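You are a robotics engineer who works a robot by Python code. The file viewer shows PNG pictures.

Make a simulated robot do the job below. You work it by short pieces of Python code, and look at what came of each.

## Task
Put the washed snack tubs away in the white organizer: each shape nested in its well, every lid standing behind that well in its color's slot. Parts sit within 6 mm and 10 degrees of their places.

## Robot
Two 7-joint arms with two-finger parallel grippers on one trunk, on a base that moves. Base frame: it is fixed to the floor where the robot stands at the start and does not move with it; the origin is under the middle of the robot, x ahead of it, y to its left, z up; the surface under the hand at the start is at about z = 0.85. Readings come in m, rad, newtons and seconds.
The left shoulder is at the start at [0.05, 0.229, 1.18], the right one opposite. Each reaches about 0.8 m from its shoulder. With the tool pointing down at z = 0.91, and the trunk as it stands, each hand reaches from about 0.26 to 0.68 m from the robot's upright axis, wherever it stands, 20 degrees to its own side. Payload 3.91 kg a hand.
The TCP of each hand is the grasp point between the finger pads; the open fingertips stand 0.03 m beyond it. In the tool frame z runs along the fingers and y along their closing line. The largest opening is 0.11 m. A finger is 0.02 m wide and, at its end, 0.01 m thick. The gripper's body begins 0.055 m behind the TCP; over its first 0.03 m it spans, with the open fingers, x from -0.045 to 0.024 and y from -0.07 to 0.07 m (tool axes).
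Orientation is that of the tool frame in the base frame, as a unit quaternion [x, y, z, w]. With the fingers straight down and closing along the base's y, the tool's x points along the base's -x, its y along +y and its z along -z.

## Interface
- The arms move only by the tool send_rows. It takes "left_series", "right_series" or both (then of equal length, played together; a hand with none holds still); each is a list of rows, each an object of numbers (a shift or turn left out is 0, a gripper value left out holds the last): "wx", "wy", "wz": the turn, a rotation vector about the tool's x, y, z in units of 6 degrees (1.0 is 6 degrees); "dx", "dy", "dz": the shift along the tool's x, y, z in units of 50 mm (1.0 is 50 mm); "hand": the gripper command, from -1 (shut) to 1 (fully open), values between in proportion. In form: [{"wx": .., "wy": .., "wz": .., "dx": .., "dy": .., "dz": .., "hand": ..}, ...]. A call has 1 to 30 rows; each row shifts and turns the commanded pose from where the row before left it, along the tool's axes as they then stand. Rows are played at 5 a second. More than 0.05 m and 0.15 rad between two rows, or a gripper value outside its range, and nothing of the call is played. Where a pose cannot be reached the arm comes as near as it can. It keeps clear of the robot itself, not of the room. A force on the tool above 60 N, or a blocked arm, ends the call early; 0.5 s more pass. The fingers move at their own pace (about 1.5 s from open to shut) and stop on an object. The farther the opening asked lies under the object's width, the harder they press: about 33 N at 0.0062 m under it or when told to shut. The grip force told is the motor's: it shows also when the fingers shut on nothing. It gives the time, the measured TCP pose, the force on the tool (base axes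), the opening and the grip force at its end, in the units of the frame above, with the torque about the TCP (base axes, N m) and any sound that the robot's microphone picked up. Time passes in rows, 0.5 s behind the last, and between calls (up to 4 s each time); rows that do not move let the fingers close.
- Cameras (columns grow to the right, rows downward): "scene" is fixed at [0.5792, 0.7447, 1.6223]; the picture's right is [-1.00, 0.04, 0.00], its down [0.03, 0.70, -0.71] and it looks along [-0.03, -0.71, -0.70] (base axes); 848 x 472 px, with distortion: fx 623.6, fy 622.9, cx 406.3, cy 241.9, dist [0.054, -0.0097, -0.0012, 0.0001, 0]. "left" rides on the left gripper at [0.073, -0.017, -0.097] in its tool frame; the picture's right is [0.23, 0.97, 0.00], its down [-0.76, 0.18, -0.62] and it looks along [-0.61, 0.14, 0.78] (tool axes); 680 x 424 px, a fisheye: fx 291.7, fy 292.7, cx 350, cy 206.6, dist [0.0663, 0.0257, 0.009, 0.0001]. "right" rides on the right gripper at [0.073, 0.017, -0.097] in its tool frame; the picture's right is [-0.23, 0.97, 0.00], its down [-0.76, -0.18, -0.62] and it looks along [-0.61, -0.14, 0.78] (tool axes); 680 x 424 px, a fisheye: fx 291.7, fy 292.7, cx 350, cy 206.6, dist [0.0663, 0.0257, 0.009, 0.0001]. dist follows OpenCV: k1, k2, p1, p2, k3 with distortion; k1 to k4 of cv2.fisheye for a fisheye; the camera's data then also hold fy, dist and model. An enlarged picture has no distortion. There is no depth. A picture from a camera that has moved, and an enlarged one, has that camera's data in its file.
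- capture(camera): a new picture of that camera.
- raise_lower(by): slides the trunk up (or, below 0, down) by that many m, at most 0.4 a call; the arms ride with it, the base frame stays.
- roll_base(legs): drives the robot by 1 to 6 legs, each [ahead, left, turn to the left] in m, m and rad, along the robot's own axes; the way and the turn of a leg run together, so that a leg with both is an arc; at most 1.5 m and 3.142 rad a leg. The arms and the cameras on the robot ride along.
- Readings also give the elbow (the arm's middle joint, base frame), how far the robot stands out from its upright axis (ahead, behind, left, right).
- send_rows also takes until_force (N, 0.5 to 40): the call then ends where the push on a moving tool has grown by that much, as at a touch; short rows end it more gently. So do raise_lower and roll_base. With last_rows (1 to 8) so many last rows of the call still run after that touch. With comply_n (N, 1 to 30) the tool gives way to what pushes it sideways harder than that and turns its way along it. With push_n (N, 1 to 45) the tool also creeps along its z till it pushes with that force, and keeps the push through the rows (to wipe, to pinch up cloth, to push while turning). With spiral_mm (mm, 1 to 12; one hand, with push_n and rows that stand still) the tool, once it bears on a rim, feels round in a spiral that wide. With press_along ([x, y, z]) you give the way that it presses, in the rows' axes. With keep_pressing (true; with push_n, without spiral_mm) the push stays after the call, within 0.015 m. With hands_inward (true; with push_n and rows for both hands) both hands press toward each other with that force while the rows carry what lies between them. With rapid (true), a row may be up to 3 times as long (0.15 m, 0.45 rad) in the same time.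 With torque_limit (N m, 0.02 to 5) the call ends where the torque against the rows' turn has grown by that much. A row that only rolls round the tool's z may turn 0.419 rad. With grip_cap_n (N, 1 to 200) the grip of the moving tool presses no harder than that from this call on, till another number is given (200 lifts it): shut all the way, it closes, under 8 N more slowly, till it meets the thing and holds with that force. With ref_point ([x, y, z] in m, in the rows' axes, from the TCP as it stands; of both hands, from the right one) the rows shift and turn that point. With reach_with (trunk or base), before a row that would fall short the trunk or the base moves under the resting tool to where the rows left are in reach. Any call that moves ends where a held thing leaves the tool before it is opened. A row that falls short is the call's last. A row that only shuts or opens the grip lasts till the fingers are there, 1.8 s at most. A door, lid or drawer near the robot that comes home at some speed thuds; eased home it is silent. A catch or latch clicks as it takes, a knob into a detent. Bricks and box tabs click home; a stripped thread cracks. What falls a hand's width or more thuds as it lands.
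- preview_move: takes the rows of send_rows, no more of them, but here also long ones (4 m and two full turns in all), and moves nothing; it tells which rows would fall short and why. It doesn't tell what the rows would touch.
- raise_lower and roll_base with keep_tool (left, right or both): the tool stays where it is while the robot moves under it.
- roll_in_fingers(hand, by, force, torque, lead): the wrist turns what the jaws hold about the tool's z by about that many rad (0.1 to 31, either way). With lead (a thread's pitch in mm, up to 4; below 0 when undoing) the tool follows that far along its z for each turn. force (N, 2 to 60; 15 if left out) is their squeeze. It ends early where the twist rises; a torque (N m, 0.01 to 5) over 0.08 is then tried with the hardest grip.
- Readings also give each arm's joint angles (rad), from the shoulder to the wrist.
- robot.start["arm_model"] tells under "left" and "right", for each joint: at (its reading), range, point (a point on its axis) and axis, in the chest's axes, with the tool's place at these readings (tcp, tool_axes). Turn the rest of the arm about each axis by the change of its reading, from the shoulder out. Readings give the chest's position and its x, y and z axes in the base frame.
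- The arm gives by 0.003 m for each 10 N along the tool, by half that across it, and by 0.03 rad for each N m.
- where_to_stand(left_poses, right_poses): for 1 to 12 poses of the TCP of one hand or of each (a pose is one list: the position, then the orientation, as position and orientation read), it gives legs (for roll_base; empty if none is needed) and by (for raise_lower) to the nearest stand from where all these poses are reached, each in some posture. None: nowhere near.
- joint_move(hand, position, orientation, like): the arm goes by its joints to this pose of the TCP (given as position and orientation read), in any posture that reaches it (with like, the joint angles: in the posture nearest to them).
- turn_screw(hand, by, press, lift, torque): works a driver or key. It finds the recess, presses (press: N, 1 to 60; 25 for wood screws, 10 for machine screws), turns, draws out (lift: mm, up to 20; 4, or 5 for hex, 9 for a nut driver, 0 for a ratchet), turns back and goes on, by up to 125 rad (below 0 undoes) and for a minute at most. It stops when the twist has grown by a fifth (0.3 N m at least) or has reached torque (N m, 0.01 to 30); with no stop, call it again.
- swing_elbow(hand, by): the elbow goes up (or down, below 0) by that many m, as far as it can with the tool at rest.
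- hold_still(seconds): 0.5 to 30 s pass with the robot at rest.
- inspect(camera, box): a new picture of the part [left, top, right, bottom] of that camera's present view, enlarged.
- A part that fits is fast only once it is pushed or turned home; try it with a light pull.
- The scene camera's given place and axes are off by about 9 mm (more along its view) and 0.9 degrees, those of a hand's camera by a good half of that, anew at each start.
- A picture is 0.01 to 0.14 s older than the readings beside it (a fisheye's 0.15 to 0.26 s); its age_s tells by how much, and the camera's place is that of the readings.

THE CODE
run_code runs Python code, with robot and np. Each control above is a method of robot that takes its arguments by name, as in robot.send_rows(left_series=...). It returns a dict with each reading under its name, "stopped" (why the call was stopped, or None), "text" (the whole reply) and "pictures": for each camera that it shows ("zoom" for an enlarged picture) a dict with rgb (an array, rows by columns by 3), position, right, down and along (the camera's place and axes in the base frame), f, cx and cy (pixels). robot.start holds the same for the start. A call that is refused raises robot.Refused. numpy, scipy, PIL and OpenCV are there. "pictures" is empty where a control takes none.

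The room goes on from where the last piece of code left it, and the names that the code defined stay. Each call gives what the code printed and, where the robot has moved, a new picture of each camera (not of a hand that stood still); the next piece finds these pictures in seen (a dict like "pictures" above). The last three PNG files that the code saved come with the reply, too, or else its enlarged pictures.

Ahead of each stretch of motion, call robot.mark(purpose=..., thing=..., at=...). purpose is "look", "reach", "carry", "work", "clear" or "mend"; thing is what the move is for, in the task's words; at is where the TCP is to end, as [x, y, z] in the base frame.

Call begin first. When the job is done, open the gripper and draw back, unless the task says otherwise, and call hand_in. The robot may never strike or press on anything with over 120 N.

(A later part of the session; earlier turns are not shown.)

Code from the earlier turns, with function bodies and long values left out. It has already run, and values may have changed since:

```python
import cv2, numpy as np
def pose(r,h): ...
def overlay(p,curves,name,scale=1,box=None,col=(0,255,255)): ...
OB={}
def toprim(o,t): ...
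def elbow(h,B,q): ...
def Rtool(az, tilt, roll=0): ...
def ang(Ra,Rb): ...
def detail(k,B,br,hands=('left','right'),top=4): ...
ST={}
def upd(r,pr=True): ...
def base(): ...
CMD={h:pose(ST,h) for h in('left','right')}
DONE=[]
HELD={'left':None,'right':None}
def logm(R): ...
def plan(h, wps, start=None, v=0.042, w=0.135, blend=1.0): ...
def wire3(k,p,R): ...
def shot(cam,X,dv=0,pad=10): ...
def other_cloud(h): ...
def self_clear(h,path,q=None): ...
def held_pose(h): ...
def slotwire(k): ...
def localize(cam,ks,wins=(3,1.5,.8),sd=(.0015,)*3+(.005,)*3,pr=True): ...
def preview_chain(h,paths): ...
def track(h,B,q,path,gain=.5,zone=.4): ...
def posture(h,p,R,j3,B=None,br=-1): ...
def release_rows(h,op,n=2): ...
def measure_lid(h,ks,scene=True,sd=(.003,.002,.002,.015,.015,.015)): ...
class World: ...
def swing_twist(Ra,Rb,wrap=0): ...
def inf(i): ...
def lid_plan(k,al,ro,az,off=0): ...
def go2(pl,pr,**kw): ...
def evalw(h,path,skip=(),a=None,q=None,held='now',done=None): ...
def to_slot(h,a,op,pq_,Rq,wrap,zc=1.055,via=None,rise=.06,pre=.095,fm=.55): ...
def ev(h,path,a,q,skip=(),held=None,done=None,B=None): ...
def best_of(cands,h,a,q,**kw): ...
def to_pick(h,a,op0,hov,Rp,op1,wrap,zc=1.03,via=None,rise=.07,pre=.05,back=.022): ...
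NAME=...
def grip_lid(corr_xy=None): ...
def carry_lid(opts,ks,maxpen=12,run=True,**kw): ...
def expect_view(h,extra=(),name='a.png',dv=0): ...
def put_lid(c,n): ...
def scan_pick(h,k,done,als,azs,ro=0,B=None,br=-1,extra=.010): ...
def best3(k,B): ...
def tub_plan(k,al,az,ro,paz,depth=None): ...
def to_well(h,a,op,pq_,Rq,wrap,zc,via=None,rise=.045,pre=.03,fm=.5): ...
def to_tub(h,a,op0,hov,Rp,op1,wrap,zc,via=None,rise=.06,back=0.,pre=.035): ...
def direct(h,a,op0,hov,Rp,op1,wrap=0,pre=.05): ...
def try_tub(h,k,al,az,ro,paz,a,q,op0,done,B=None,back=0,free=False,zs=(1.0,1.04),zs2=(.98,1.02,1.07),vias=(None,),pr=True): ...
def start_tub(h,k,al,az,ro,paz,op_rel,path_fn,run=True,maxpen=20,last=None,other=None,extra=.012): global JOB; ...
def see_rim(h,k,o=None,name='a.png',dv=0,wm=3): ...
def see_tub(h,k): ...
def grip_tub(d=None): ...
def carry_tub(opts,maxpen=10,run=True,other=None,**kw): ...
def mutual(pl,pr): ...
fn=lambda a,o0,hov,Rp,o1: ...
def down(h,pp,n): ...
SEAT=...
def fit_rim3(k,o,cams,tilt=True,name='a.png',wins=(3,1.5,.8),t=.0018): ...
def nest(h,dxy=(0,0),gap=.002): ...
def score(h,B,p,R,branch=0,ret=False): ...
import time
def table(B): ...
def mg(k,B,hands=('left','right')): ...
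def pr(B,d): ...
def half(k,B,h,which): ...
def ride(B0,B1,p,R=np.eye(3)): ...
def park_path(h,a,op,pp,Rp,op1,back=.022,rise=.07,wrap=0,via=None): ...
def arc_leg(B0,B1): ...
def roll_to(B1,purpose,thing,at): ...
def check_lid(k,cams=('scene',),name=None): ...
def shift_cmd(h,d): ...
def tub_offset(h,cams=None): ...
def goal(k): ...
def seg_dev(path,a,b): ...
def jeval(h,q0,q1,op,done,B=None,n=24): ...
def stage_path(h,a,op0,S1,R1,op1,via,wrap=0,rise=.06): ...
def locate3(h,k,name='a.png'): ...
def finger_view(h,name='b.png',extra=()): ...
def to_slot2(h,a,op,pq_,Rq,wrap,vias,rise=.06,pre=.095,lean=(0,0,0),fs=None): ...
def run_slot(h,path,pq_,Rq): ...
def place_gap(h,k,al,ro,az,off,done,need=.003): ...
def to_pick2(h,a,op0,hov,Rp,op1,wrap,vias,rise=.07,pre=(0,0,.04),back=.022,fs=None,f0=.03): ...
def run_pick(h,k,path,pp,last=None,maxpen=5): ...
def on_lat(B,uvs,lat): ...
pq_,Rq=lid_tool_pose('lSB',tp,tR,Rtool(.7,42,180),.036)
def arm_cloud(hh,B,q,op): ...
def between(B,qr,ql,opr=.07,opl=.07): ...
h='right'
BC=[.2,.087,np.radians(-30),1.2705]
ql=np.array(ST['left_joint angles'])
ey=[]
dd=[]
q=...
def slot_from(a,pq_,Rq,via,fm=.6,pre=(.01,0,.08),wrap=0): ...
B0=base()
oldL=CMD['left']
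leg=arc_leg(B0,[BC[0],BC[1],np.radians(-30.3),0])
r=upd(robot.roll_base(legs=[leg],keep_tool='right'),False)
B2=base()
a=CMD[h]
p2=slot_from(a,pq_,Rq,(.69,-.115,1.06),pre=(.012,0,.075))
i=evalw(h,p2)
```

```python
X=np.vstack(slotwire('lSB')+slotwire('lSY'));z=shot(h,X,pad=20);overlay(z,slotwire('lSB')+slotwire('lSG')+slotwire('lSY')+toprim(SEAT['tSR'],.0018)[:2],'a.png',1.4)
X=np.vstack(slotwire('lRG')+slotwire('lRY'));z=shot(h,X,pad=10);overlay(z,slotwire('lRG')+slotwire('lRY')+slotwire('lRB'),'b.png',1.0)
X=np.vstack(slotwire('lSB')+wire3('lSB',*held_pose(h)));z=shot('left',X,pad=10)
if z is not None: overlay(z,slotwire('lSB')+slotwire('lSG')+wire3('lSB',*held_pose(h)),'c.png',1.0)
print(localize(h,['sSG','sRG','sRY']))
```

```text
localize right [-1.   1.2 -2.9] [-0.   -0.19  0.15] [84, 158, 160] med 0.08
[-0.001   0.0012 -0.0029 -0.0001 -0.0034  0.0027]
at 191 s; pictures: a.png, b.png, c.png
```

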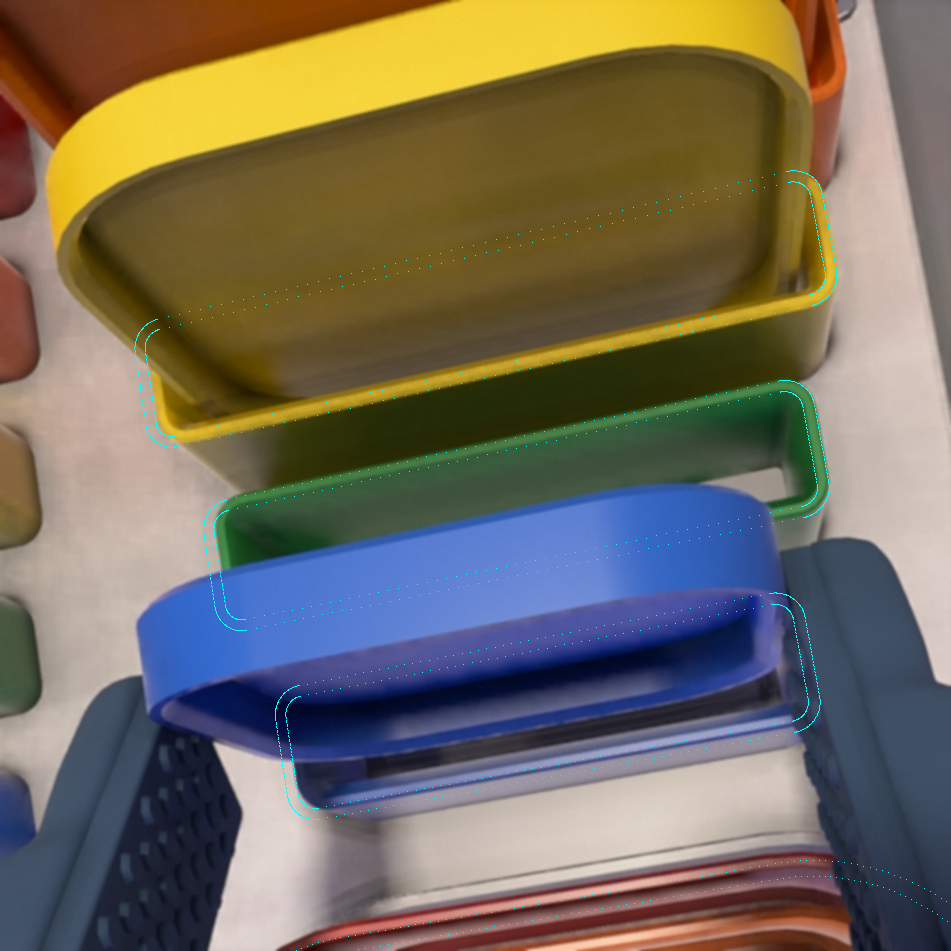

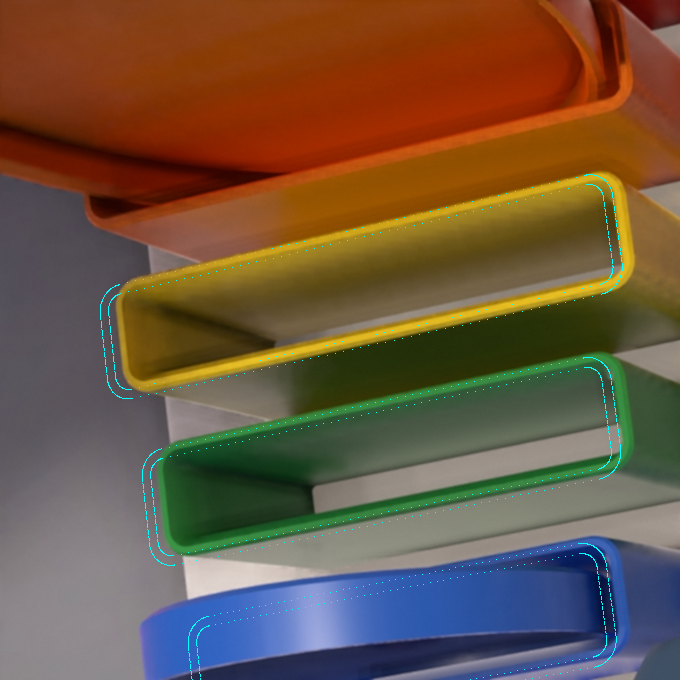

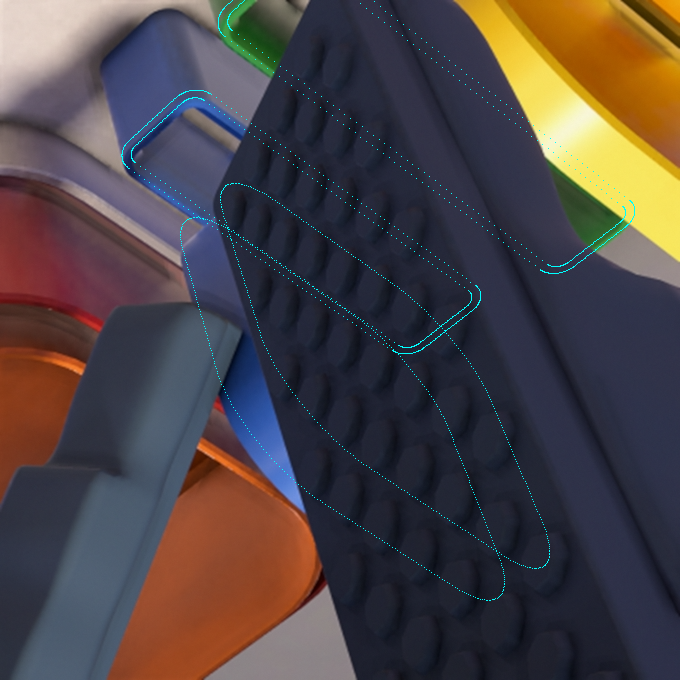

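```python
c,n=measure_lid(h,['sSG','sRG','sRY'],scene=False)
if abs(c[0])<.003 and abs(c[1])<.003:
    shift_cmd(h,[c[0]*1000,c[1]*1000,(c[2]-.0355)*1000*.7]);r=put_lid(c,n);c2,n2=measure_lid(h,['sSG','sRG','sRY'],scene=False)
```

```text
localize right [-1.1  1.2 -2.9] [-0.01 -0.2   0.16] [84, 159, 160] med 0.08
by grasp: lSB centre off [-1.3  0.4 38.9] bottom x off -1.3 yaw 0.1 lean 0.0 spin -0.2
lSB fit d [ 0.9 -0.  -1.2] rot [-1.8  0.6 -0.2] n [103] med 0.09
lSB centre off [-0.4  0.4 37.7] bottom x off -0.7 yaw -0.1 lean 0.6 spin -2.0
lower 0.0277 of 0.0377
t=193.3 right stopped=None p=[ 0.5457 -0.087   0.9194] err=[-0.8  2.  -1.2] rot=[-0.18  0.16  0.09] F=[-0.9, 0.2, -0.6] open=0.0606 grip=32.7 q=[ 1.48  0.22 -2.23  2.02  0.3  -1.07 -1.28] E=[0.366, -0.3341, 1.2277] chest=[0.201, 0.0866, 1.2666]
  > right joints allow a turn about the tool's z of: [4.538, -2.269]
  > stops so far: 1
localize right [-0.6  1.1  0.5] [ 0.05 -0.15  0.08] [112, 160, 160] med 0.08
by grasp: lSB centre off [-1.   0.5  9.3] bottom x off -1.0 yaw 0.1 lean 0.1 spin -0.1
lSB fit d [ 0.4  0.2 -0.7] rot [-0.2  0.9  0.2] n [77] med 0.13
lSB centre off [-0.5  0.7  8.5] bottom x off -1.1 yaw 0.3 lean 1.0 spin -0.3
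at 193 s; pictures: scene, right, a.png
```

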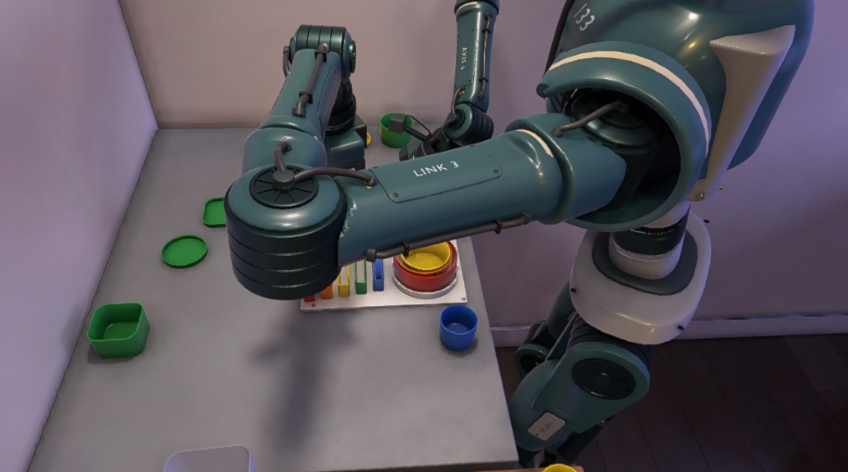

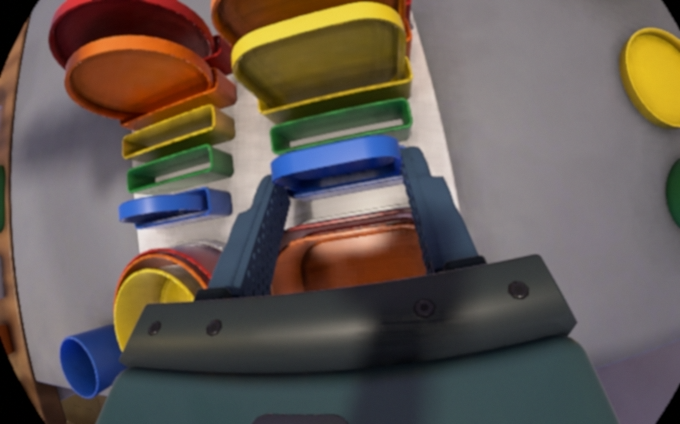

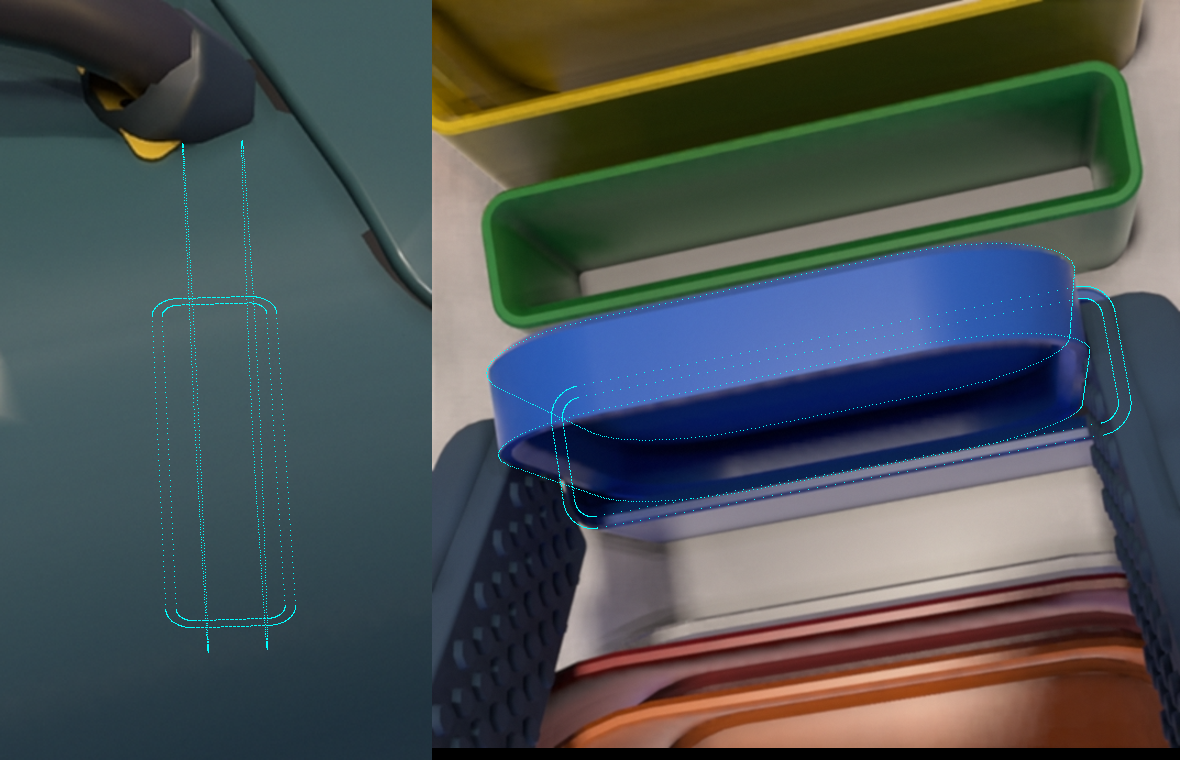

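```python
Bn=base();BRf={'left':-1,'right':-1}
for k,hs in(('tSY',('right',)),('tRG',('right','left')),('lRY',('right',)),('lRG',('left',)),('lSG',('left',)),('tSG',('left',)),('tSB',('left','right')),('tRB',('left','right'))): detail(k,Bn,BRf,hs,4)
```

```text
tSY right (30, 0, 10, 0) m 0.32/0.31 clr rail 30/fin1 24 turn 9 [ 1.4  0.2 -2.2  0.7  2.3 -0.6 -0.4] [ 0.6  0.5 -1.3  2.2  0.3 -1.5  0.9] [ 0.38 -0.32  1.22] [ 0.21 -0.32  1.03]
tSY right (30, 0, 10, 90) m 0.32/0.39 clr rail 30/fin-1 14 turn 81 [ 1.4  0.2 -2.2  0.7  2.3 -0.6 -0.4] [ 0.6  0.4 -0.9  1.8  1.2 -1.6 -1. ] [ 0.38 -0.32  1.22] [ 0.23 -0.31  1.03]
tSY right (30, 0, 10, 180) m 0.32/0.44 clr rail 30/cam 20 turn 171 [ 1.4  0.2 -2.2  0.7  2.3 -0.6 -0.4] [ 1.4  0.  -2.   1.4  1.9 -1.5 -2.4] [ 0.38 -0.32  1.22] [ 0.4  -0.28  1.22]
tSY right (30, 0, 10, -90) m 0.32/0.13 clr rail 30/fin1 14 turn 99 [ 1.4  0.2 -2.2  0.7  2.3 -0.6 -0.4] [ 1.3 -0.  -1.9  1.7  1.1 -1.8  2.9] [ 0.38 -0.32  1.22] [ 0.4  -0.26  1.18]
tRG right (20, 0, -45, 45) m 0.32/0.41 clr tip-1 32/fin1 26 turn 91 [ 0.4  0.5 -0.5  1.7  0.4 -1.6  0.8] [ 1.5  0.  -2.   2.   1.1 -0.9  0.8] [ 0.18 -0.32  1.02] [ 0.4  -0.28  1.24]
tRG right (30, 0, -45, 45) m 0.31/0.34 clr tip-1 33/fin1 24 turn 91 [ 0.4  0.5 -0.6  1.9  0.2 -1.5  0.9] [ 1.6  0.  -2.2  2.1  0.7 -0.7  1.2] [ 0.15 -0.32  1.02] [ 0.4  -0.29  1.27]
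tRG right (20, 0, -45, 90) m 0.32/0.55 clr tip-1 32/fin-1 22 turn 136 [ 0.4  0.5 -0.5  1.7  0.4 -1.6  0.8] [ 1.   0.2 -1.5  1.8  1.2 -1.4 -0.5] [ 0.18 -0.32  1.02] [ 0.34 -0.29  1.1 ]
tRG right (0, 0, -135, -135) m 0.19/0.35 clr rail 24/fin1 27 turn 1 [ 0.6  0.4 -0.6  1.5  0.7 -1.8  2.3] [ 1.2 -0.  -1.7  1.7  1.2 -1.6 -2.6] [ 0.23 -0.33  1.05] [ 0.39 -0.25  1.14]
lRY right (50, 0, -90, 0) m 0.47/0.39 clr cam 13/fin1 12 turn 120 [ 1.2  0.1 -2.   1.   0.7 -1.5  2.3] [ 0.8 -0.  -1.6  1.7  0.2 -1.3 -2. ] [ 0.38 -0.29  1.15] [ 0.34 -0.23  1.05]
lRY right (50, 180, -90, 0) m 0.47/0.39 clr fin-1 16/fin-1 12 turn 120 [ 1.2  0.1 -2.   1.   0.7 -1.5 -0.9] [ 0.8 -0.  -1.6  1.7  0.2 -1.3  1.2] [ 0.38 -0.29  1.15] [ 0.34 -0.23  1.05]
lRY right (50, 0, -75, 0) m 0.45/0.39 clr cam 13/fin1 12 turn 129 [ 0.7  0.2 -1.1  1.2 -0.2 -1.6  1.7] [ 0.8 -0.  -1.6  1.7  0.2 -1.3 -2. ] [ 0.29 -0.28  1.04] [ 0.34 -0.23  1.05]
lRY right (50, 180, -75, 0) m 0.45/0.39 clr fin1 16/fin-1 12 turn 129 [ 0.7  0.2 -1.1  1.2 -0.2 -1.6 -1.5] [ 0.8 -0.  -1.6  1.7  0.2 -1.3  1.2] [ 0.29 -0.28  1.04] [ 0.34 -0.23  1.05]
lRG left (50, 0, -75, 0) m 0.45/0.26 clr cam 13/fin1 14 turn 129 [ 0.8  0.5 -0.7  0.8  1.6 -0.8 -1.1] [ 1.4  0.4 -2.2  2.2  0.6 -1.7 -0.5] [0.6  0.27 1.08] [0.66 0.2  1.2 ]
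lRG left (50, 180, -75, 0) m 0.45/0.26 clr fin-1 17/fin-1 14 turn 129 [ 0.8  0.5 -0.7  0.8  1.6 -0.8  2. ] [ 1.4  0.4 -2.2  2.2  0.6 -1.7  2.6] [0.6  0.27 1.08] [0.66 0.2  1.2 ]
lRG left (50, 0, -60, 0) m 0.69/0.26 clr cam 13/fin1 14 turn 138 [ 0.8  0.6 -1.   1.   1.4 -0.5 -0.5] [ 1.4  0.4 -2.2  2.2  0.6 -1.7 -0.5] [0.61 0.31 1.09] [0.66 0.2  1.2 ]
lRG left (50, 180, -60, 0) m 0.56/0.26 clr fin1 17/fin-1 14 turn 138 [ 1.2  0.7 -1.9  1.   2.2 -0.1  2.4] [ 1.4  0.4 -2.2  2.2  0.6 -1.7  2.6] [0.65 0.29 1.17] [0.66 0.2  1.2 ]
lSG left (50, 0, -86, 0) m 0.31/0.41 clr fin-1 9/fin1 11 turn 122 [ 0.8  0.2 -0.6  0.7  1.4 -0.9 -1.2] [ 1.5  0.  -2.2  1.8  0.9 -1.6 -0.6] [0.6  0.2  1.07] [0.62 0.1  1.22]
lSG left (50, 180, -86, 0) m 0.31/0.41 clr fin1 9/fin-1 11 turn 122 [ 0.8  0.2 -0.6  0.7  1.4 -0.9  1.9] [ 1.5  0.  -2.2  1.8  0.9 -1.6  2.5] [0.6  0.2  1.07] [0.62 0.1  1.22]
lSG left (45, 0, -86, 0) m 0.30/0.35 clr fin-1 9/fin1 11 turn 122 [ 0.8  0.2 -0.5  0.7  1.2 -1.  -1.1] [ 1.5 -0.  -2.2  1.8  0.8 -1.6 -0.6] [0.59 0.18 1.08] [0.61 0.08 1.22]
lSG left (40, 0, -86, 0) m 0.28/0.30 clr fin-1 9/fin1 11 turn 122 [ 0.9  0.2 -0.5  0.6  1.1 -1.  -1.1] [ 1.4 -0.1 -2.2  1.7  0.8 -1.7 -0.5] [0.6  0.17 1.09] [0.6  0.08 1.21]
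tSG left (20, 0, 2, 0) m 0.58/0.47 clr tip-1 52/fin1 26 turn 1 [ 0.9  0.7 -0.8  0.9  0.8 -1.2  0.7] [ 1.5  0.1 -2.   1.9  1.1 -1.5  2.5] [0.63 0.31 1.13] [0.63 0.11 1.23]
tSG left (20, 0, 2, -90) m 0.58/0.44 clr tip-1 52/fin1 22 turn 91 [ 0.9  0.7 -0.8  0.9  0.8 -1.2  0.7] [ 0.7  0.4 -1.2  2.1  0.7 -1.5  0.4] [0.63 0.31 1.13] [0.58 0.25 1.05]
tSG left (30, 0, 2, 0) m 0.79/0.35 clr tip-1 53/fin1 24 turn 1 [ 0.9  0.8 -1.1  1.1  0.7 -1.1  1. ] [ 1.5 -0.  -2.   1.9  1.  -1.6  2.6] [0.63 0.34 1.14] [0.61 0.08 1.22]
tSG left (20, 0, 2, 180) m 0.58/0.74 clr tip-1 52/fin1 26 turn 179 [ 0.9  0.7 -0.8  0.9  0.8 -1.2  0.7] [ 1.3  0.3 -1.7  1.7  1.6 -1.2 -1.3] [0.63 0.31 1.13] [0.65 0.19 1.19]
tSB left (0, 0, 5, 0) m 0.52/0.64 clr rail 26/fin1 27 turn 4 [ 1.2  0.2 -1.3  0.9  1.1 -1.5  1.3] [ 1.4  0.3 -1.8  1.9  1.3 -1.4  2.2] [0.62 0.14 1.15] [0.65 0.16 1.2 ]
tSB left (0, 0, 5, 90) m 0.52/0.53 clr rail 26/fin1 27 turn 86 [ 1.2  0.2 -1.3  0.9  1.1 -1.5  1.3] [ 1.6  0.2 -2.   1.9  1.4 -1.2 -2.5] [0.62 0.14 1.15] [0.65 0.14 1.26]
tSB left (0, 0, 5, -90) m 0.52/0.64 clr rail 26/fin1 27 turn 94 [ 1.2  0.2 -1.3  0.9  1.1 -1.5  1.3] [ 1.4  0.3 -1.8  1.9  1.3 -1.4  0.6] [0.62 0.14 1.15] [0.65 0.16 1.2 ]
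tSB left (20, 0, 5, 0) m 0.62/0.47 clr rail 5/fin1 26 turn 4 [ 1.2  0.2 -1.5  1.1  0.9 -1.4  1.6] [ 1.5  0.1 -2.   1.9  1.1 -1.5  2.5] [0.63 0.16 1.16] [0.63 0.11 1.23]
tRB left (30, 0, 135, 135) m 0.27/0.59 clr cam 38/fin1 24 turn 1 [ 0.8  0.9 -1.5  2.2  1.3 -1.7 -2. ] [ 1.5  0.5 -2.   1.9  1.8 -1.4 -2. ] [0.61 0.38 1.12] [0.67 0.22 1.23]
tRB left (30, 0, 135, 90) m 0.27/0.47 clr cam 38/fin1 24 turn 44 [ 0.8  0.9 -1.5  2.2  1.3 -1.7 -2. ] [ 1.5  0.2 -2.1  1.9  1.7 -1.5 -2.5] [0.61 0.38 1.12] [0.65 0.15 1.24]
tRB left (30, 0, 135, -180) m 0.27/0.50 clr cam 38/fin-1 24 turn 46 [ 0.8  0.9 -1.5  2.2  1.3 -1.7 -2. ] [ 0.9  0.8 -1.3  2.   1.6 -1.5 -1.4] [0.61 0.38 1.12] [0.62 0.33 1.12]
tRB left (30, 0, 135, -135) m 0.27/0.26 clr cam 38/fin-1 24 turn 91 [ 0.8  0.9 -1.5  2.2  1.3 -1.7 -2. ] [ 0.1  0.6 -0.5  2.3  1.1 -1.6 -0.9] [0.61 0.38 1.12] [0.49 0.38 1.01]
at 193 s; pictures: none, as the robot has not moved
```

```python
HELD['right']=None;h='right';a=CMD[h];q0=np.array(ST['right_joint angles']);dn=DONE+['lSB']
_oc=other_cloud
def other_cloud(h): return _oc(h) if not globals().get('NO_OTHER') else np.array([[5.,5,5]])
NO_OTHER=True;yw=np.degrees(OB['tSY']['yaw']);R_={}
for al,az,paz in((30,yw,0),(30,yw,90),(25,yw,0),(30,yw-90,0),(30,yw-90,-90),(35,yw-90,0),(35,yw,90)):
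    R_[al,round(az),paz]=try_tub(h,'tSY',al,az,0,paz,a,q0,.072,dn,back=.02,zs=(1.0,1.03),zs2=(.98,1.0),vias=(None,(.58,-.26)))
```

```text
tSY right (30, 10, 0, 0) clr pick/place 16 2 
   n=29 pen=1415.6 clr=[5.0, 40.0, 7772.0] mg=0.0 q4=0.98 ey=-0.366 q=[1.35, 0.37, -1.72, 1.0, -1.78, 0.72, -3.0] opt=(1, 1.0) 
   n=14 pen=2009.8 clr=[-29.0, 4.0, 7813.0] mg=0.0 q4=0.95 ey=-0.403 q=[1.38, 0.43, -1.89, 2.28, -2.49, 1.32, -1.66] opt=(0, 1.0, None)
tSY right (30, 10, 0, 90) clr pick/place 16 2 
   n=29 pen=1415.6 clr=[5.0, 40.0, 7772.0] mg=0.0 q4=0.98 ey=-0.366 q=[1.35, 0.37, -1.72, 1.0, -1.78, 0.72, -3.0] opt=(1, 1.0) 
   n=16 pen=4455.0 clr=[-26.0, 4.0, 7817.0] mg=0.0 q4=0.95 ey=-0.4 q=[2.08, 0.04, -2.57, 1.98, -2.86, -0.26, -2.07] opt=(0, 1.0, (0.58, -0.26))
tSY right (25, 10, 0, 0) clr pick/place 33 2 
   n=28 pen=1896.4 clr=[-23.0, 40.0, 7818.0] mg=0.32 q4=0.6 ey=-0.397 q=[1.27, 0.16, -1.45, 0.6, 1.47, -0.94, -0.3] opt=(0, 1.0) 
   n=14 pen=1169.5 clr=[-23.0, 4.0, 7799.0] mg=0.27 q4=0.55 ey=-0.397 q=[1.26, 0.44, -1.72, 2.23, 0.75, -1.41, 1.32] opt=(0, 1.0, None)
tSY right (30, -80, 0, 0) clr pick/place 40 2 
   n=21 pen=4893.2 clr=[5.0, 40.0, 7737.0] mg=0.0 q4=1.51 ey=-0.344 q=[1.71, 0.05, -2.57, 1.51, 0.72, -0.85, -3.0] opt=(0, 1.0) 
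   n=16 pen=6652.2 clr=[36.0, 4.0, 7685.0] mg=0.0 q4=1.48 ey=-0.299 q=[2.55, -0.4, -2.57, 2.35, 0.03, -0.41, -3.0] opt=(0, 1.0, None)
tSY right (30, -80, 0, -90) clr pick/place 40 2 
   n=21 pen=4893.2 clr=[5.0, 40.0, 7737.0] mg=0.0 q4=1.51 ey=-0.344 q=[1.71, 0.05, -2.57, 1.51, 0.72, -0.85, -3.0] opt=(0, 1.0) 
   n=14 pen=6967.8 clr=[37.0, 4.0, 7691.0] mg=0.0 q4=1.48 ey=-0.298 q=[1.94, -0.11, -2.26, 1.9, 1.48, -1.38, -3.0] opt=(0, 1.0, (0.58, -0.26))
tSY right (35, -80, 0, 0) clr pick/place 40 2 
   n=21 pen=4884.2 clr=[5.0, 40.0, 7732.0] mg=0.0 q4=1.52 ey=-0.344 q=[1.71, 0.02, -2.57, 1.52, 0.75, -0.95, -3.0] opt=(0, 1.0) 
   n=16 pen=6553.8 clr=[36.0, 4.0, 7686.0] mg=0.0 q4=1.49 ey=-0.29 q=[2.54, -0.4, -2.57, 2.4, 0.05, -0.53, -3.0] opt=(0, 1.0, None)
tSY right (35, 10, 0, 90) clr pick/place 12 2 
   n=29 pen=1555.9 clr=[-1.0, 40.0, 7763.0] mg=0.0 q4=1.01 ey=-0.376 q=[1.52, 0.36, -2.11, 1.01, -1.48, 0.44, -3.0] opt=(1, 1.03) 
   n=16 pen=3978.8 clr=[-39.0, 4.0, 7837.0] mg=0.0 q4=0.99 ey=-0.414 q=[2.01, 0.13, -2.57, 1.93, -2.86, -0.33, -2.15] opt=(0, 1.0, None)
at 193 s; pictures: none, as the robot has not moved
```

```python
def scan_tub(h,k,a,q,op0,done,als,azs,pazs,ros=(0,180),back=.02,zs=(1.0,),zs2=(.99,),vias=(None,),vias0=(None,),B=None,top=6,free=False):
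    B=B or base();out=[];op=min(.11,OB[k]['w']+.012);W=World(h,[k],done)
    for al in als:
      for az in azs:
        for ro in ros:
            pp,Rp,tp,tR,_,_,up_=tub_plan(k,al,az,ro,0);hov=pp+[0,0,.02]
            if score(h,B,pp,Rp,-1)<.15 or W.clr(pp,Rp,op)[0]<.006: continue
            c=[((w_,),direct(h,a,op0,hov,Rp,op,w_)) for w_ in(0,1)] if free else [((w_,zc,v),to_tub(h,a,op0,hov,Rp,op,w_,zc,v,back=back)) for w_ in((0,1) if ang(a[1],Rp)>80 else (0,)) for zc in zs for v in vias0]
            p1_,i1=best_of(c,h,a,q,done=done,B=B)
            if i1['pen']>400: print('  ',(al,round(az),ro),'pick',inf(i1));continue
            q2=track(h,B,i1['q'],[(pp,Rp,0)])[-1][0]
            for paz in pazs:
                _,_,_,_,pq_,Rq,_=tub_plan(k,al,az,ro,paz)
                if score(h,B,pq_,Rq,-1)<.1: continue
                p2_,i2=best_of([((w_,zc,v),to_well(h,(pp,Rp),0,pq_,Rq,w_,zc,v)) for w_ in((0,1) if ang(Rp,Rq)>125 else (0,)) for zc in zs2 for v in vias],h,(pp,Rp),q2,held=(k,tp,tR,OB[k]['w']),done=done,B=B)
                pe=pq_-[0,0,up_-.008];out.append((i1['pen']+i2['pen']+.4*(len(p1_)+len(p2_)),(al,round(az,1),ro,paz),i1,i2,(pe,Rq),track(h,B,i2['q'],[(pe,Rq,0)])[-1][0]))
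    out.sort(key=lambda x:x[0])
    for o in out[:top]: print(round(o[0],1),k,h,o[1],'\n     ',inf(o[2]),'\n     ',inf(o[3]))
    return out
t0=time.time();oSY=scan_tub(h,'tSY',a,q0,.072,dn,(20,30,38),(yw,yw-90,yw+90),(0,90,-90,180),vias=(None,(.66,-.22)),vias0=(None,(.68,-.18)));print(time.time()-t0)
```

```text
(30, 10, 0) pick n=28 pen=882.3 clr=[-2.0, 40.0, 7783.0] mg=0.33 q4=0.75 ey=-0.377 q=[1.21, 0.24, -1.37, 0.75, 1.38, -0.87, -0.25] opt=(0, 1.0, (0.68, -0.18))
   (30, 10, 180) pick n=14 pen=867.5 clr=[0.0, 40.0, 7804.0] mg=0.0 q4=0.98 ey=-0.374 q=[1.49, 0.33, -2.01, 0.98, 1.61, -0.58, -3.0] opt=(0, 1.0, None)
   (38, 10, 0) pick n=28 pen=1302.0 clr=[-6.0, 40.0, 7789.0] mg=0.33 q4=0.9 ey=-0.38 q=[1.14, 0.34, -1.33, 0.9, 1.33, -0.74, -0.22] opt=(0, 1.0, (0.68, -0.18))
   (38, 10, 180) pick n=14 pen=788.5 clr=[-4.0, 40.0, 7773.0] mg=0.0 q4=1.03 ey=-0.378 q=[1.4, 0.42, -1.87, 1.03, 1.45, -0.49, -3.0] opt=(0, 1.0, (0.68, -0.18))
5.252388954162598
at 193 s; pictures: none, as the robot has not moved
```

```python
def carry_scan(h,k,al,az,ro,q,done,pazs,zs2=(.99,),vias=(None,),B=None,pr=True):
    B=B or base();out=[]
    for paz in pazs:
        pp,Rp,tp,tR,pq_,Rq,up_=tub_plan(k,al,az,ro,paz);q2=track(h,B,q,[(pp,Rp,0)])[-1][0]
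        p2_,i2=best_of([((w_,zc,v),to_well(h,(pp,Rp),0,pq_,Rq,w_,zc,v)) for w_ in((0,1) if ang(Rp,Rq)>125 else (0,)) for zc in zs2 for v in vias],h,(pp,Rp),q2,held=(k,tp,tR,OB[k]['w']),done=done,B=B)
        pe=pq_-[0,0,up_-.008];q3=track(h,B,i2['q'],[(pe,Rq,0)])[-1][0];out.append((paz,(pe,Rq),q3,i2))
        if pr: print('    paz',paz,inf(i2),elbow(h,B,q3).round(2))
    return out
for k,al,az in(('tSY',30,yw),('tSY',38,yw),('tRG',20,-45),('tRG',15,-75),('tRG',25,-60)):
    pp,Rp,*_=tub_plan(k,al,az,0,0)
    for j3 in(-.6,-.3):
        try: qh=posture(h,pp+[0,0,.02],Rp,j3)
        except Exception: continue
        print(k,al,round(az),qh.round(2),elbow(h,base(),qh).round(3),'clr',round(World(h,[k],dn).clr(pp,Rp,OB[k]['w']+.012,elbow(h,base(),qh))[0]*1000))
        carry_scan(h,k,al,az,0,qh,dn,(0,90,-90) if k=='tSY' else (-45,0,45),vias=(None,(.62,-.22)) if k=='tSY' else (None,),zs2=(.99,) if k=='tSY' else (1.0,1.02))
```

```text
tSY 30 10 [ 0.98  0.09 -0.59  0.75  0.73 -1.12 -0.42] [ 0.351 -0.284  1.107] clr 32
    paz 0 n=14 pen=106.6 clr=[32.0, 4.0, 7814.0] mg=0.18 q4=0.71 ey=-0.299 q=[0.35, 0.28, -0.97, 2.28, 0.21, -1.76, 0.58] opt=(0, 0.99, None) [ 0.17 -0.26  0.98]
    paz 90 n=16 pen=115.3 clr=[32.0, 4.0, 7821.0] mg=0.28 q4=0.71 ey=-0.321 q=[0.67, 0.39, -0.89, 1.9, 1.26, -1.67, -0.94] opt=(0, 0.99, None) [ 0.23 -0.32  1.03]
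    paz -90 n=18 pen=579.3 clr=[30.0, 4.0, 7691.0] mg=0.0 q4=0.71 ey=-0.293 q=[-0.0, -0.4, -0.76, 1.86, -0.94, -2.01, 1.35] opt=(0, 0.99, (0.62, -0.22)) [ 0.21 -0.03  0.99]
tSY 30 10 [ 0.93 -0.01 -0.3   0.75  0.48 -1.19 -0.52] [ 0.359 -0.259  1.096] clr 32
    paz 0 n=14 pen=106.8 clr=[32.0, 4.0, 7814.0] mg=0.14 q4=0.71 ey=-0.259 q=[0.09, 0.05, -0.75, 2.28, -0.02, -1.8, 0.22] opt=(0, 0.99, None) [ 0.14 -0.16  0.96]
    paz 90 n=16 pen=115.4 clr=[32.0, 4.0, 7821.0] mg=0.14 q4=0.71 ey=-0.3 q=[0.59, 0.33, -0.8, 1.9, 1.19, -1.76, -0.97] opt=(0, 0.99, None) [ 0.23 -0.3   1.02]
    paz -90 n=18 pen=576.5 clr=[30.0, 4.0, 7691.0] mg=0.0 q4=0.71 ey=-0.259 q=[-0.0, -0.4, -0.76, 1.86, -0.94, -2.01, 1.35] opt=(0, 0.99, (0.62, -0.22)) [ 0.21 -0.03  0.99]
tSY 38 10 [ 0.88  0.16 -0.59  0.9   0.8  -1.02 -0.42] [ 0.324 -0.295  1.083] clr 27
    paz 0 n=14 pen=96.4 clr=[27.0, 4.0, 7838.0] mg=0.16 q4=0.86 ey=-0.307 q=[0.23, 0.32, -0.95, 2.33, 0.06, -1.61, 0.53] opt=(0, 0.99, None) [ 0.13 -0.25  0.98]
    paz 90 n=16 pen=109.5 clr=[27.0, 4.0, 7844.0] mg=0.35 q4=0.86 ey=-0.325 q=[0.61, 0.41, -0.82, 1.85, 1.36, -1.63, -1.04] opt=(0, 0.99, None) [ 0.22 -0.31  1.03]
    paz -90 n=18 pen=447.1 clr=[27.0, 4.0, 7682.0] mg=0.0 q4=0.87 ey=-0.301 q=[-0.0, -0.4, -0.82, 1.79, -1.07, -2.01, 1.37] opt=(0, 0.99, (0.62, -0.22)) [ 0.21 -0.03  0.99]
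tSY 38 10 [ 0.82  0.04 -0.3   0.9   0.58 -1.1  -0.54] [ 0.333 -0.263  1.069] clr 27
    paz 0 n=14 pen=96.4 clr=[27.0, 4.0, 7838.0] mg=0.16 q4=0.86 ey=-0.264 q=[-0.03, 0.1, -0.74, 2.33, -0.09, -1.6, 0.19] opt=(0, 0.99, None) [ 0.1  -0.16  0.96]
    paz 90 n=16 pen=109.4 clr=[27.0, 4.0, 7844.0] mg=0.2 q4=0.86 ey=-0.297 q=[0.53, 0.34, -0.72, 1.85, 1.28, -1.72, -1.06] opt=(0, 0.99, None) [ 0.21 -0.29  1.01]
    paz -90 n=18 pen=444.2 clr=[27.0, 4.0, 7682.0] mg=0.0 q4=0.87 ey=-0.263 q=[-0.0, -0.4, -0.82, 1.79, -1.07, -2.01, 1.37] opt=(0, 0.99, (0.62, -0.22)) [ 0.21 -0.03  0.99]
tRG 20 -45 [ 0.51  0.53 -0.6   1.78  0.46 -1.66  0.86] [ 0.183 -0.338  1.037] clr 31
    paz -45 n=15 pen=16.2 clr=[27.0, 4.0, 7667.0] mg=0.02 q4=1.76 ey=-0.347 q=[1.21, -0.16, -1.7, 1.86, 0.94, -1.83, 2.25] opt=(0, 1.02, None) [ 0.4  -0.22  1.14]
    paz 0 n=15 pen=10.2 clr=[30.0, 4.0, 7708.0] mg=0.05 q4=1.76 ey=-0.344 q=[0.83, -0.0, -1.44, 2.03, 0.56, -1.85, 1.19] opt=(0, 1.0, None) [ 0.33 -0.24  1.05]
    paz 45 n=17 pen=0.0 clr=[23.0, 4.0, 7725.0] mg=0.17 q4=1.76 ey=-0.351 q=[0.87, 0.12, -1.38, 2.03, 0.82, -1.6, 0.38] opt=(0, 1.02, None) [ 0.31 -0.27  1.06]
tRG 20 -45 [ 0.38  0.27 -0.3   1.78  0.19 -1.76  0.57] [ 0.202 -0.267  0.994] clr 31
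    paz -45 n=15 pen=19.4 clr=[36.0, 4.0, 7668.0] mg=0.01 q4=1.76 ey=-0.329 q=[1.19, -0.16, -1.68, 1.86, 0.92, -1.86, 2.23] opt=(0, 1.0, None) [ 0.4  -0.22  1.14]
    paz 0 n=15 pen=18.4 clr=[36.0, 4.0, 7708.0] mg=0.01 q4=1.76 ey=-0.314 q=[0.87, 0.0, -1.47, 2.03, 0.6, -1.83, 1.22] opt=(0, 1.02, None) [ 0.33 -0.25  1.06]
    paz 45 n=17 pen=9.8 clr=[36.0, 4.0, 7726.0] mg=0.06 q4=1.76 ey=-0.274 q=[0.68, 0.07, -1.24, 2.03, 0.69, -1.74, 0.23] opt=(0, 1.0, None) [ 0.28 -0.25  1.02]
tRG 15 -75 [ 0.58  0.43 -0.6   1.66  0.42 -1.85  1.32] [ 0.218 -0.325  1.036] clr 28
    paz -45 n=15 pen=18.2 clr=[22.0, 4.0, 7666.0] mg=0.01 q4=1.64 ey=-0.352 q=[1.18, -0.13, -1.65, 1.85, 0.98, -1.81, 2.19] opt=(0, 1.0, None) [ 0.4  -0.23  1.14]
    paz 0 n=15 pen=14.9 clr=[33.0, 4.0, 7696.0] mg=0.01 q4=1.64 ey=-0.338 q=[1.01, -0.0, -1.53, 1.97, 0.8, -1.76, 1.31] opt=(0, 1.0, None) [ 0.36 -0.25  1.09]
    paz 45 n=21 pen=5.6 clr=[22.0, 4.0, 7709.0] mg=0.07 q4=1.64 ey=-0.352 q=[1.01, 0.09, -1.47, 1.98, 0.95, -1.58, 0.46] opt=(0, 1.0, None) [ 0.34 -0.28  1.09]
tRG 15 -75 [ 0.46  0.19 -0.31  1.66  0.08 -1.92  1.04] [ 0.235 -0.259  1.001] clr 28
    paz -45 n=15 pen=20.6 clr=[23.0, 4.0, 7666.0] mg=0.0 q4=1.64 ey=-0.351 q=[1.18, -0.13, -1.65, 1.85, 0.98, -1.81, 2.19] opt=(0, 1.0, None) [ 0.4  -0.23  1.14]
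    paz 0 n=15 pen=17.7 clr=[33.0, 4.0, 7696.0] mg=0.0 q4=1.64 ey=-0.338 q=[1.01, -0.0, -1.53, 1.97, 0.8, -1.76, 1.31] opt=(0, 1.0, None) [ 0.36 -0.25  1.09]
    paz 45 n=21 pen=14.6 clr=[23.0, 4.0, 7709.0] mg=0.0 q4=1.64 ey=-0.351 q=[1.03, 0.09, -1.49, 1.98, 0.96, -1.57, 0.47] opt=(0, 1.02, None) [ 0.34 -0.28  1.09]
tRG 25 -60 [ 0.48  0.46 -0.6   1.8   0.26 -1.73  1.1 ] [ 0.191 -0.32   1.024] clr 31
    paz -45 n=15 pen=18.4 clr=[32.0, 4.0, 7670.0] mg=0.0 q4=1.78 ey=-0.343 q=[1.25, -0.21, -1.76, 1.87, 0.91, -1.86, 2.31] opt=(0, 1.0, None) [ 0.41 -0.2   1.15]
    paz 0 n=15 pen=14.4 clr=[36.0, 4.0, 7722.0] mg=0.03 q4=1.78 ey=-0.326 q=[0.73, 0.01, -1.43, 2.08, 0.39, -1.86, 1.12] opt=(0, 1.0, None) [ 0.3  -0.24  1.03]
    paz 45 n=19 pen=0.0 clr=[36.0, 4.0, 7744.0] mg=0.17 q4=1.78 ey=-0.334 q=[0.77, 0.17, -1.32, 2.09, 0.73, -1.57, 0.31] opt=(0, 1.0, None) [ 0.28 -0.28  1.04]
tRG 25 -60 [ 0.34  0.18 -0.3   1.8  -0.04 -1.77  0.78] [ 0.208 -0.241  0.985] clr 31
    paz -45 n=15 pen=160.7 clr=[36.0, 4.0, 7670.0] mg=0.0 q4=1.78 ey=-0.24 q=[-0.01, -0.4, -1.09, 1.87, -0.69, -2.01, 0.98] opt=(0, 1.0, None) [ 0.19 -0.03  0.98]
    paz 0 n=15 pen=21.8 clr=[36.0, 4.0, 7721.0] mg=0.0 q4=1.78 ey=-0.241 q=[-0.02, -0.28, -1.0, 2.08, -0.36, -1.87, 0.26] opt=(0, 1.02, None) [ 0.17 -0.07  0.97]
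    paz 45 n=19 pen=9.0 clr=[36.0, 4.0, 7744.0] mg=0.07 q4=1.78 ey=-0.243 q=[0.54, 0.09, -1.14, 2.09, 0.58, -1.72, 0.12] opt=(0, 1.0, None) [ 0.25 -0.23  1.  ]
at 193 s; pictures: none, as the robot has not moved
```

```python
NO_OTHER=False;h='right';pp,Rp,*_=tub_plan('tSY',30,yw,0,90)
for S1,R1 in(((.525,-.095,.99),a[1]),((.54,-.14,1.01),Rtool(0,35,170)),((.58,-.2,1.02),Rtool(-10,25,150))):
    p1=release_rows(h,.071)+park_path(h,a,.071,S1,R1,.092,back=.018,rise=.055);pen,i=ev(h,p1,a,q0,done=dn);print(S1,inf(i))
    for up_,j3 in((.03,-.6),(.05,-.7)):
        qt=posture(h,pp+[0,0,up_],Rp,j3);jp=jeval(h,i['q'],qt,.092,dn,n=16)
    print(np.array([x[0] for x in jp[1::2]]).round(3).tolist())
print('LEFT');NO_OTHER=True;aL=CMD['left'];qL=np.array(ST['left_joint angles'])
for k,al,ro,az in(('lRG',47,0,-60),('lRG',47,0,-45),('lRG',47,0,-72),('lSG',47,0,-86.1),('lSG',47,180,-86.1)):
    pp_,Rp_,tp,tR,pq_,Rq=lid_plan(k,al,ro,az,-.008 if k=='lSG' else 0);hov=pp_+[0,0,.022];op=OB[k]['w']+.01
    p1_,i1=best_of([((w_,),direct('left',aL,.071,hov,Rp_,op,w_)) for w_ in(0,1)],'left',aL,qL,done=dn);q2=track('left',base(),i1['q'],[(pp_,Rp_,0)])[-1][0]
    p2_,i2=best_of([((w_,zc),to_slot('left',(pp_,Rp_),0,pq_,Rq,w_,zc,pre=.08)) for w_ in(0,1) for zc in(1.05,1.07)],'left',(pp_,Rp_),q2,held=(k,tp,tR,OB[k]['w']),done=dn)
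    print(k,al,ro,az,'\n   ',inf(i1),'\n   ',inf(i2))
NO_OTHER=False
```

```text
(0.525, -0.095, 0.99) n=6 pen=1.1 clr=[4.0, 40.0, 140.0] mg=0.28 q4=2.02 ey=-0.357 q=[1.63, 0.32, -2.15, 2.23, 0.43, -1.14, -1.33]
  jmove clr [20, 24, 28, 32, 36, 40, 40, 40, 40, 40, 40, 40, 40, 40, 40, 22] other 66 ey -0.354 dev,zmin,zmax,len [0.18  0.947 1.098 0.533]
  jmove clr [20, 23, 26, 29, 32, 35, 39, 40, 40, 40, 40, 40, 40, 40, 40, 31] other 73 ey -0.354 dev,zmin,zmax,len [0.156 0.967 1.087 0.489]
[[0.592, -0.092, 1.017], [0.65, -0.103, 1.046], [0.697, -0.128, 1.071], [0.733, -0.166, 1.085], [0.756, -0.213, 1.083], [0.764, -0.263, 1.063], [0.757, -0.308, 1.023], [0.736, -0.341, 0.967]]
(0.54, -0.14, 1.01) n=7 pen=67.3 clr=[4.0, 40.0, 149.0] mg=0.32 q4=2.02 ey=-0.368 q=[1.83, 0.39, -2.21, 2.18, 0.72, -0.91, -1.65]
  jmove clr [8, 12, 15, 19, 24, 28, 32, 37, 40, 40, 40, 40, 40, 40, 40, 22] other 86 ey -0.365 dev,zmin,zmax,len [0.206 0.947 1.132 0.555]
  jmove clr [8, 11, 14, 17, 20, 24, 27, 32, 36, 40, 40, 40, 40, 40, 40, 31] other 93 ey -0.366 dev,zmin,zmax,len [0.181 0.967 1.12  0.505]
[[0.607, -0.127, 1.041], [0.664, -0.126, 1.074], [0.71, -0.142, 1.103], [0.745, -0.174, 1.119], [0.767, -0.219, 1.116], [0.774, -0.267, 1.088], [0.764, -0.311, 1.037], [0.736, -0.341, 0.967]]
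(0.58, -0.2, 1.02) n=9 pen=2.3 clr=[4.0, 40.0, 150.0] mg=0.27 q4=1.92 ey=-0.358 q=[1.97, 0.34, -2.29, 1.92, 1.23, -0.77, -2.28]
  jmove clr [21, 23, 25, 28, 30, 34, 37, 40, 40, 40, 40, 40, 40, 40, 40, 22] other 117 ey -0.353 dev,zmin,zmax,len [0.207 0.947 1.133 0.522]
  jmove clr [20, 22, 23, 25, 27, 30, 33, 36, 39, 40, 40, 40, 40, 40, 40, 31] other 123 ey -0.354 dev,zmin,zmax,len [0.185 0.967 1.122 0.472]
[[0.638, -0.171, 1.047], [0.686, -0.155, 1.077], [0.726, -0.157, 1.105], [0.757, -0.178, 1.12], [0.775, -0.216, 1.117], [0.78, -0.262, 1.091], [0.768, -0.307, 1.039], [0.736, -0.341, 0.967]]
LEFT
lRG 47 0 -60 
    n=18 pen=0.2 clr=[15.0, 40.0, 7287.0] mg=0.36 q4=1.1 ey=0.31 q=[1.09, 0.71, -1.54, 1.1, 1.56, -0.35, -0.25] opt=(0,) 
    n=24 pen=1.2 clr=[18.0, 4.0, 7304.0] mg=0.11 q4=1.06 ey=0.17 q=[1.55, 0.28, -2.3, 2.24, 0.71, -1.71, -0.42] opt=(0, 1.07)
lRG 47 0 -45 
    n=20 pen=0.3 clr=[15.0, 40.0, 7287.0] mg=0.36 q4=1.23 ey=0.31 q=[1.06, 0.7, -1.51, 1.23, 0.75, -0.45, 0.7] opt=(0,) 
    n=26 pen=1.1 clr=[18.0, 4.0, 7315.0] mg=0.12 q4=1.18 ey=0.17 q=[1.55, 0.28, -2.3, 2.24, 0.71, -1.71, -0.42] opt=(0, 1.07)
lRG 47 0 -72 
    n=17 pen=0.1 clr=[15.0, 40.0, 7288.0] mg=0.36 q4=0.94 ey=0.299 q=[1.05, 0.67, -1.4, 0.94, 1.99, -0.54, -0.91] opt=(0,) 
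    n=24 pen=1.4 clr=[18.0, 4.0, 7296.0] mg=0.11 q4=0.89 ey=0.168 q=[1.55, 0.28, -2.31, 2.24, 0.72, -1.71, -0.41] opt=(0, 1.07)
lSG 47 0 -86.1 
    n=15 pen=4.8 clr=[9.0, 40.0, 7288.0] mg=0.37 q4=0.8 ey=0.233 q=[1.07, 0.45, -1.36, 0.8, 2.0, -0.67, -1.08] opt=(0,) 
    n=23 pen=3.5 clr=[14.0, 4.0, 7344.0] mg=0.35 q4=0.74 ey=0.081 q=[1.63, -0.03, -2.21, 1.85, 0.98, -1.56, -0.54] opt=(0, 1.07)
lSG 47 180 -86.1 
    n=37 pen=0.1 clr=[9.0, 40.0, 7288.0] mg=0.36 q4=0.8 ey=0.231 q=[1.13, 0.46, -1.52, 0.8, 2.17, -0.62, 2.02] opt=(1,) 
    n=23 pen=5.6 clr=[14.0, 4.0, 7334.0] mg=0.1 q4=0.74 ey=0.076 q=[1.64, -0.05, -2.23, 1.85, 1.0, -1.54, 2.61] opt=(0, 1.07)
at 193 s; pictures: none, as the robot has not moved
```

```python
DONE.append('lSB');h='right'
pR=release_rows(h,.071)+park_path(h,a,.071,(.527,-.087,.99),a[1],.092,back=.018,rise=.055);iR=evalw(h,pR)
ppL,RpL,*_=lid_plan('lRG',47,0,-62);JL=dict(h='left',k='lRG',al=47,ro=0,az=-62,pp=ppL,Rp=RpL,op=.085,off=0)
pL=direct('left',CMD['left'],.071,ppL+[0,0,.022],RpL,.085,0);pL=pL+[pL[-1]];iL=evalw('left',pL);m=mutual(pL,pR)
if iR['pen']<5 and iL['pen']<5 and m>.04 and preview_chain('left',[pL,[(ppL,RpL,.085)]]) and preview_chain('right',[pR]):
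    robot.mark(purpose='clear',thing=NAME['lSB'],at=[.527,-.087,.99]);robot.mark(purpose='reach',thing=NAME['lRG'],at=[float(x) for x in ppL]);r=go2(pL,pR)
    if not r['stopped']:
        JL['seen']=locate3('left','lRG');p_,R_=goal('lSB');z=shot('right',np.vstack(wire3('lSB',p_,R_)+slotwire('lSB')),pad=20);overlay(z,wire3('lSB',p_,R_)+slotwire('lSB'),'b.png',1.)
```

```text
n=6 pen=0.0 clr=[4.0, 40.0, 135.0] mg=0.29 q4=2.02 ey=-0.351 q=[1.62, 0.29, -2.14, 2.22, 0.44, -1.16, -1.33]
   hand [4, 4, 9, 29, 40, 40]
n=19 pen=0.2 clr=[15.0, 40.0, 157.0] mg=0.36 q4=1.08 ey=0.31 q=[1.08, 0.71, -1.51, 1.08, 1.66, -0.37, -0.39]
   hand [40, 40, 40, 40, 40, 34, 22, 25, 39, 40, 40, 40, 40, 40, 40, 40, 21, 15, 15]
mutual 0.151 right elbow y -0.351
preview: every row is in reach 
preview: every row is in reach 
t=197.5 left stopped=None p=[ 0.8867 -0.0207  0.901 ] err=[-1.   1.4  0.5] rot=[-0.06 -0.06  0.21] F=[-0.3, -0.3, -0.6] open=0.0848 grip=0.0 q=[ 1.07  0.71 -1.5   1.08  1.65 -0.37 -0.39] E=[0.6399, 0.3112, 1.1503] chest=[0.2006, 0.0865, 1.2689]
  > left joints allow a turn about the tool's z of: [2.618, -4.014]
  > right joints allow a turn about the tool's z of: [4.887, -2.443]
  > stops so far: 1
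t=197.5 right stopped=None p=[ 0.5274 -0.0864  0.9886] err=[ 0.4  0.6 -1.4] rot=[-0.07  0.16  0.13] F=[0.1, 0.9, -0.5] open=0.0924 grip=0.0 q=[ 1.63  0.27 -2.16  2.22  0.44 -1.15 -1.3 ] E=[0.3555, -0.3466, 1.2756] chest=[0.2006, 0.0865, 1.2689]
  > left joints allow a turn about the tool's z of: [2.618, -4.014]
  > right joints allow a turn about the tool's z of: [4.887, -2.443]
  > stops so far: 1
lRG fit d [ 0.2 -2.3  0. ] rot [ 0. -0.  0.] n [82] med 0.04
at 198 s; pictures: scene, right, left, a.png, b.png
```

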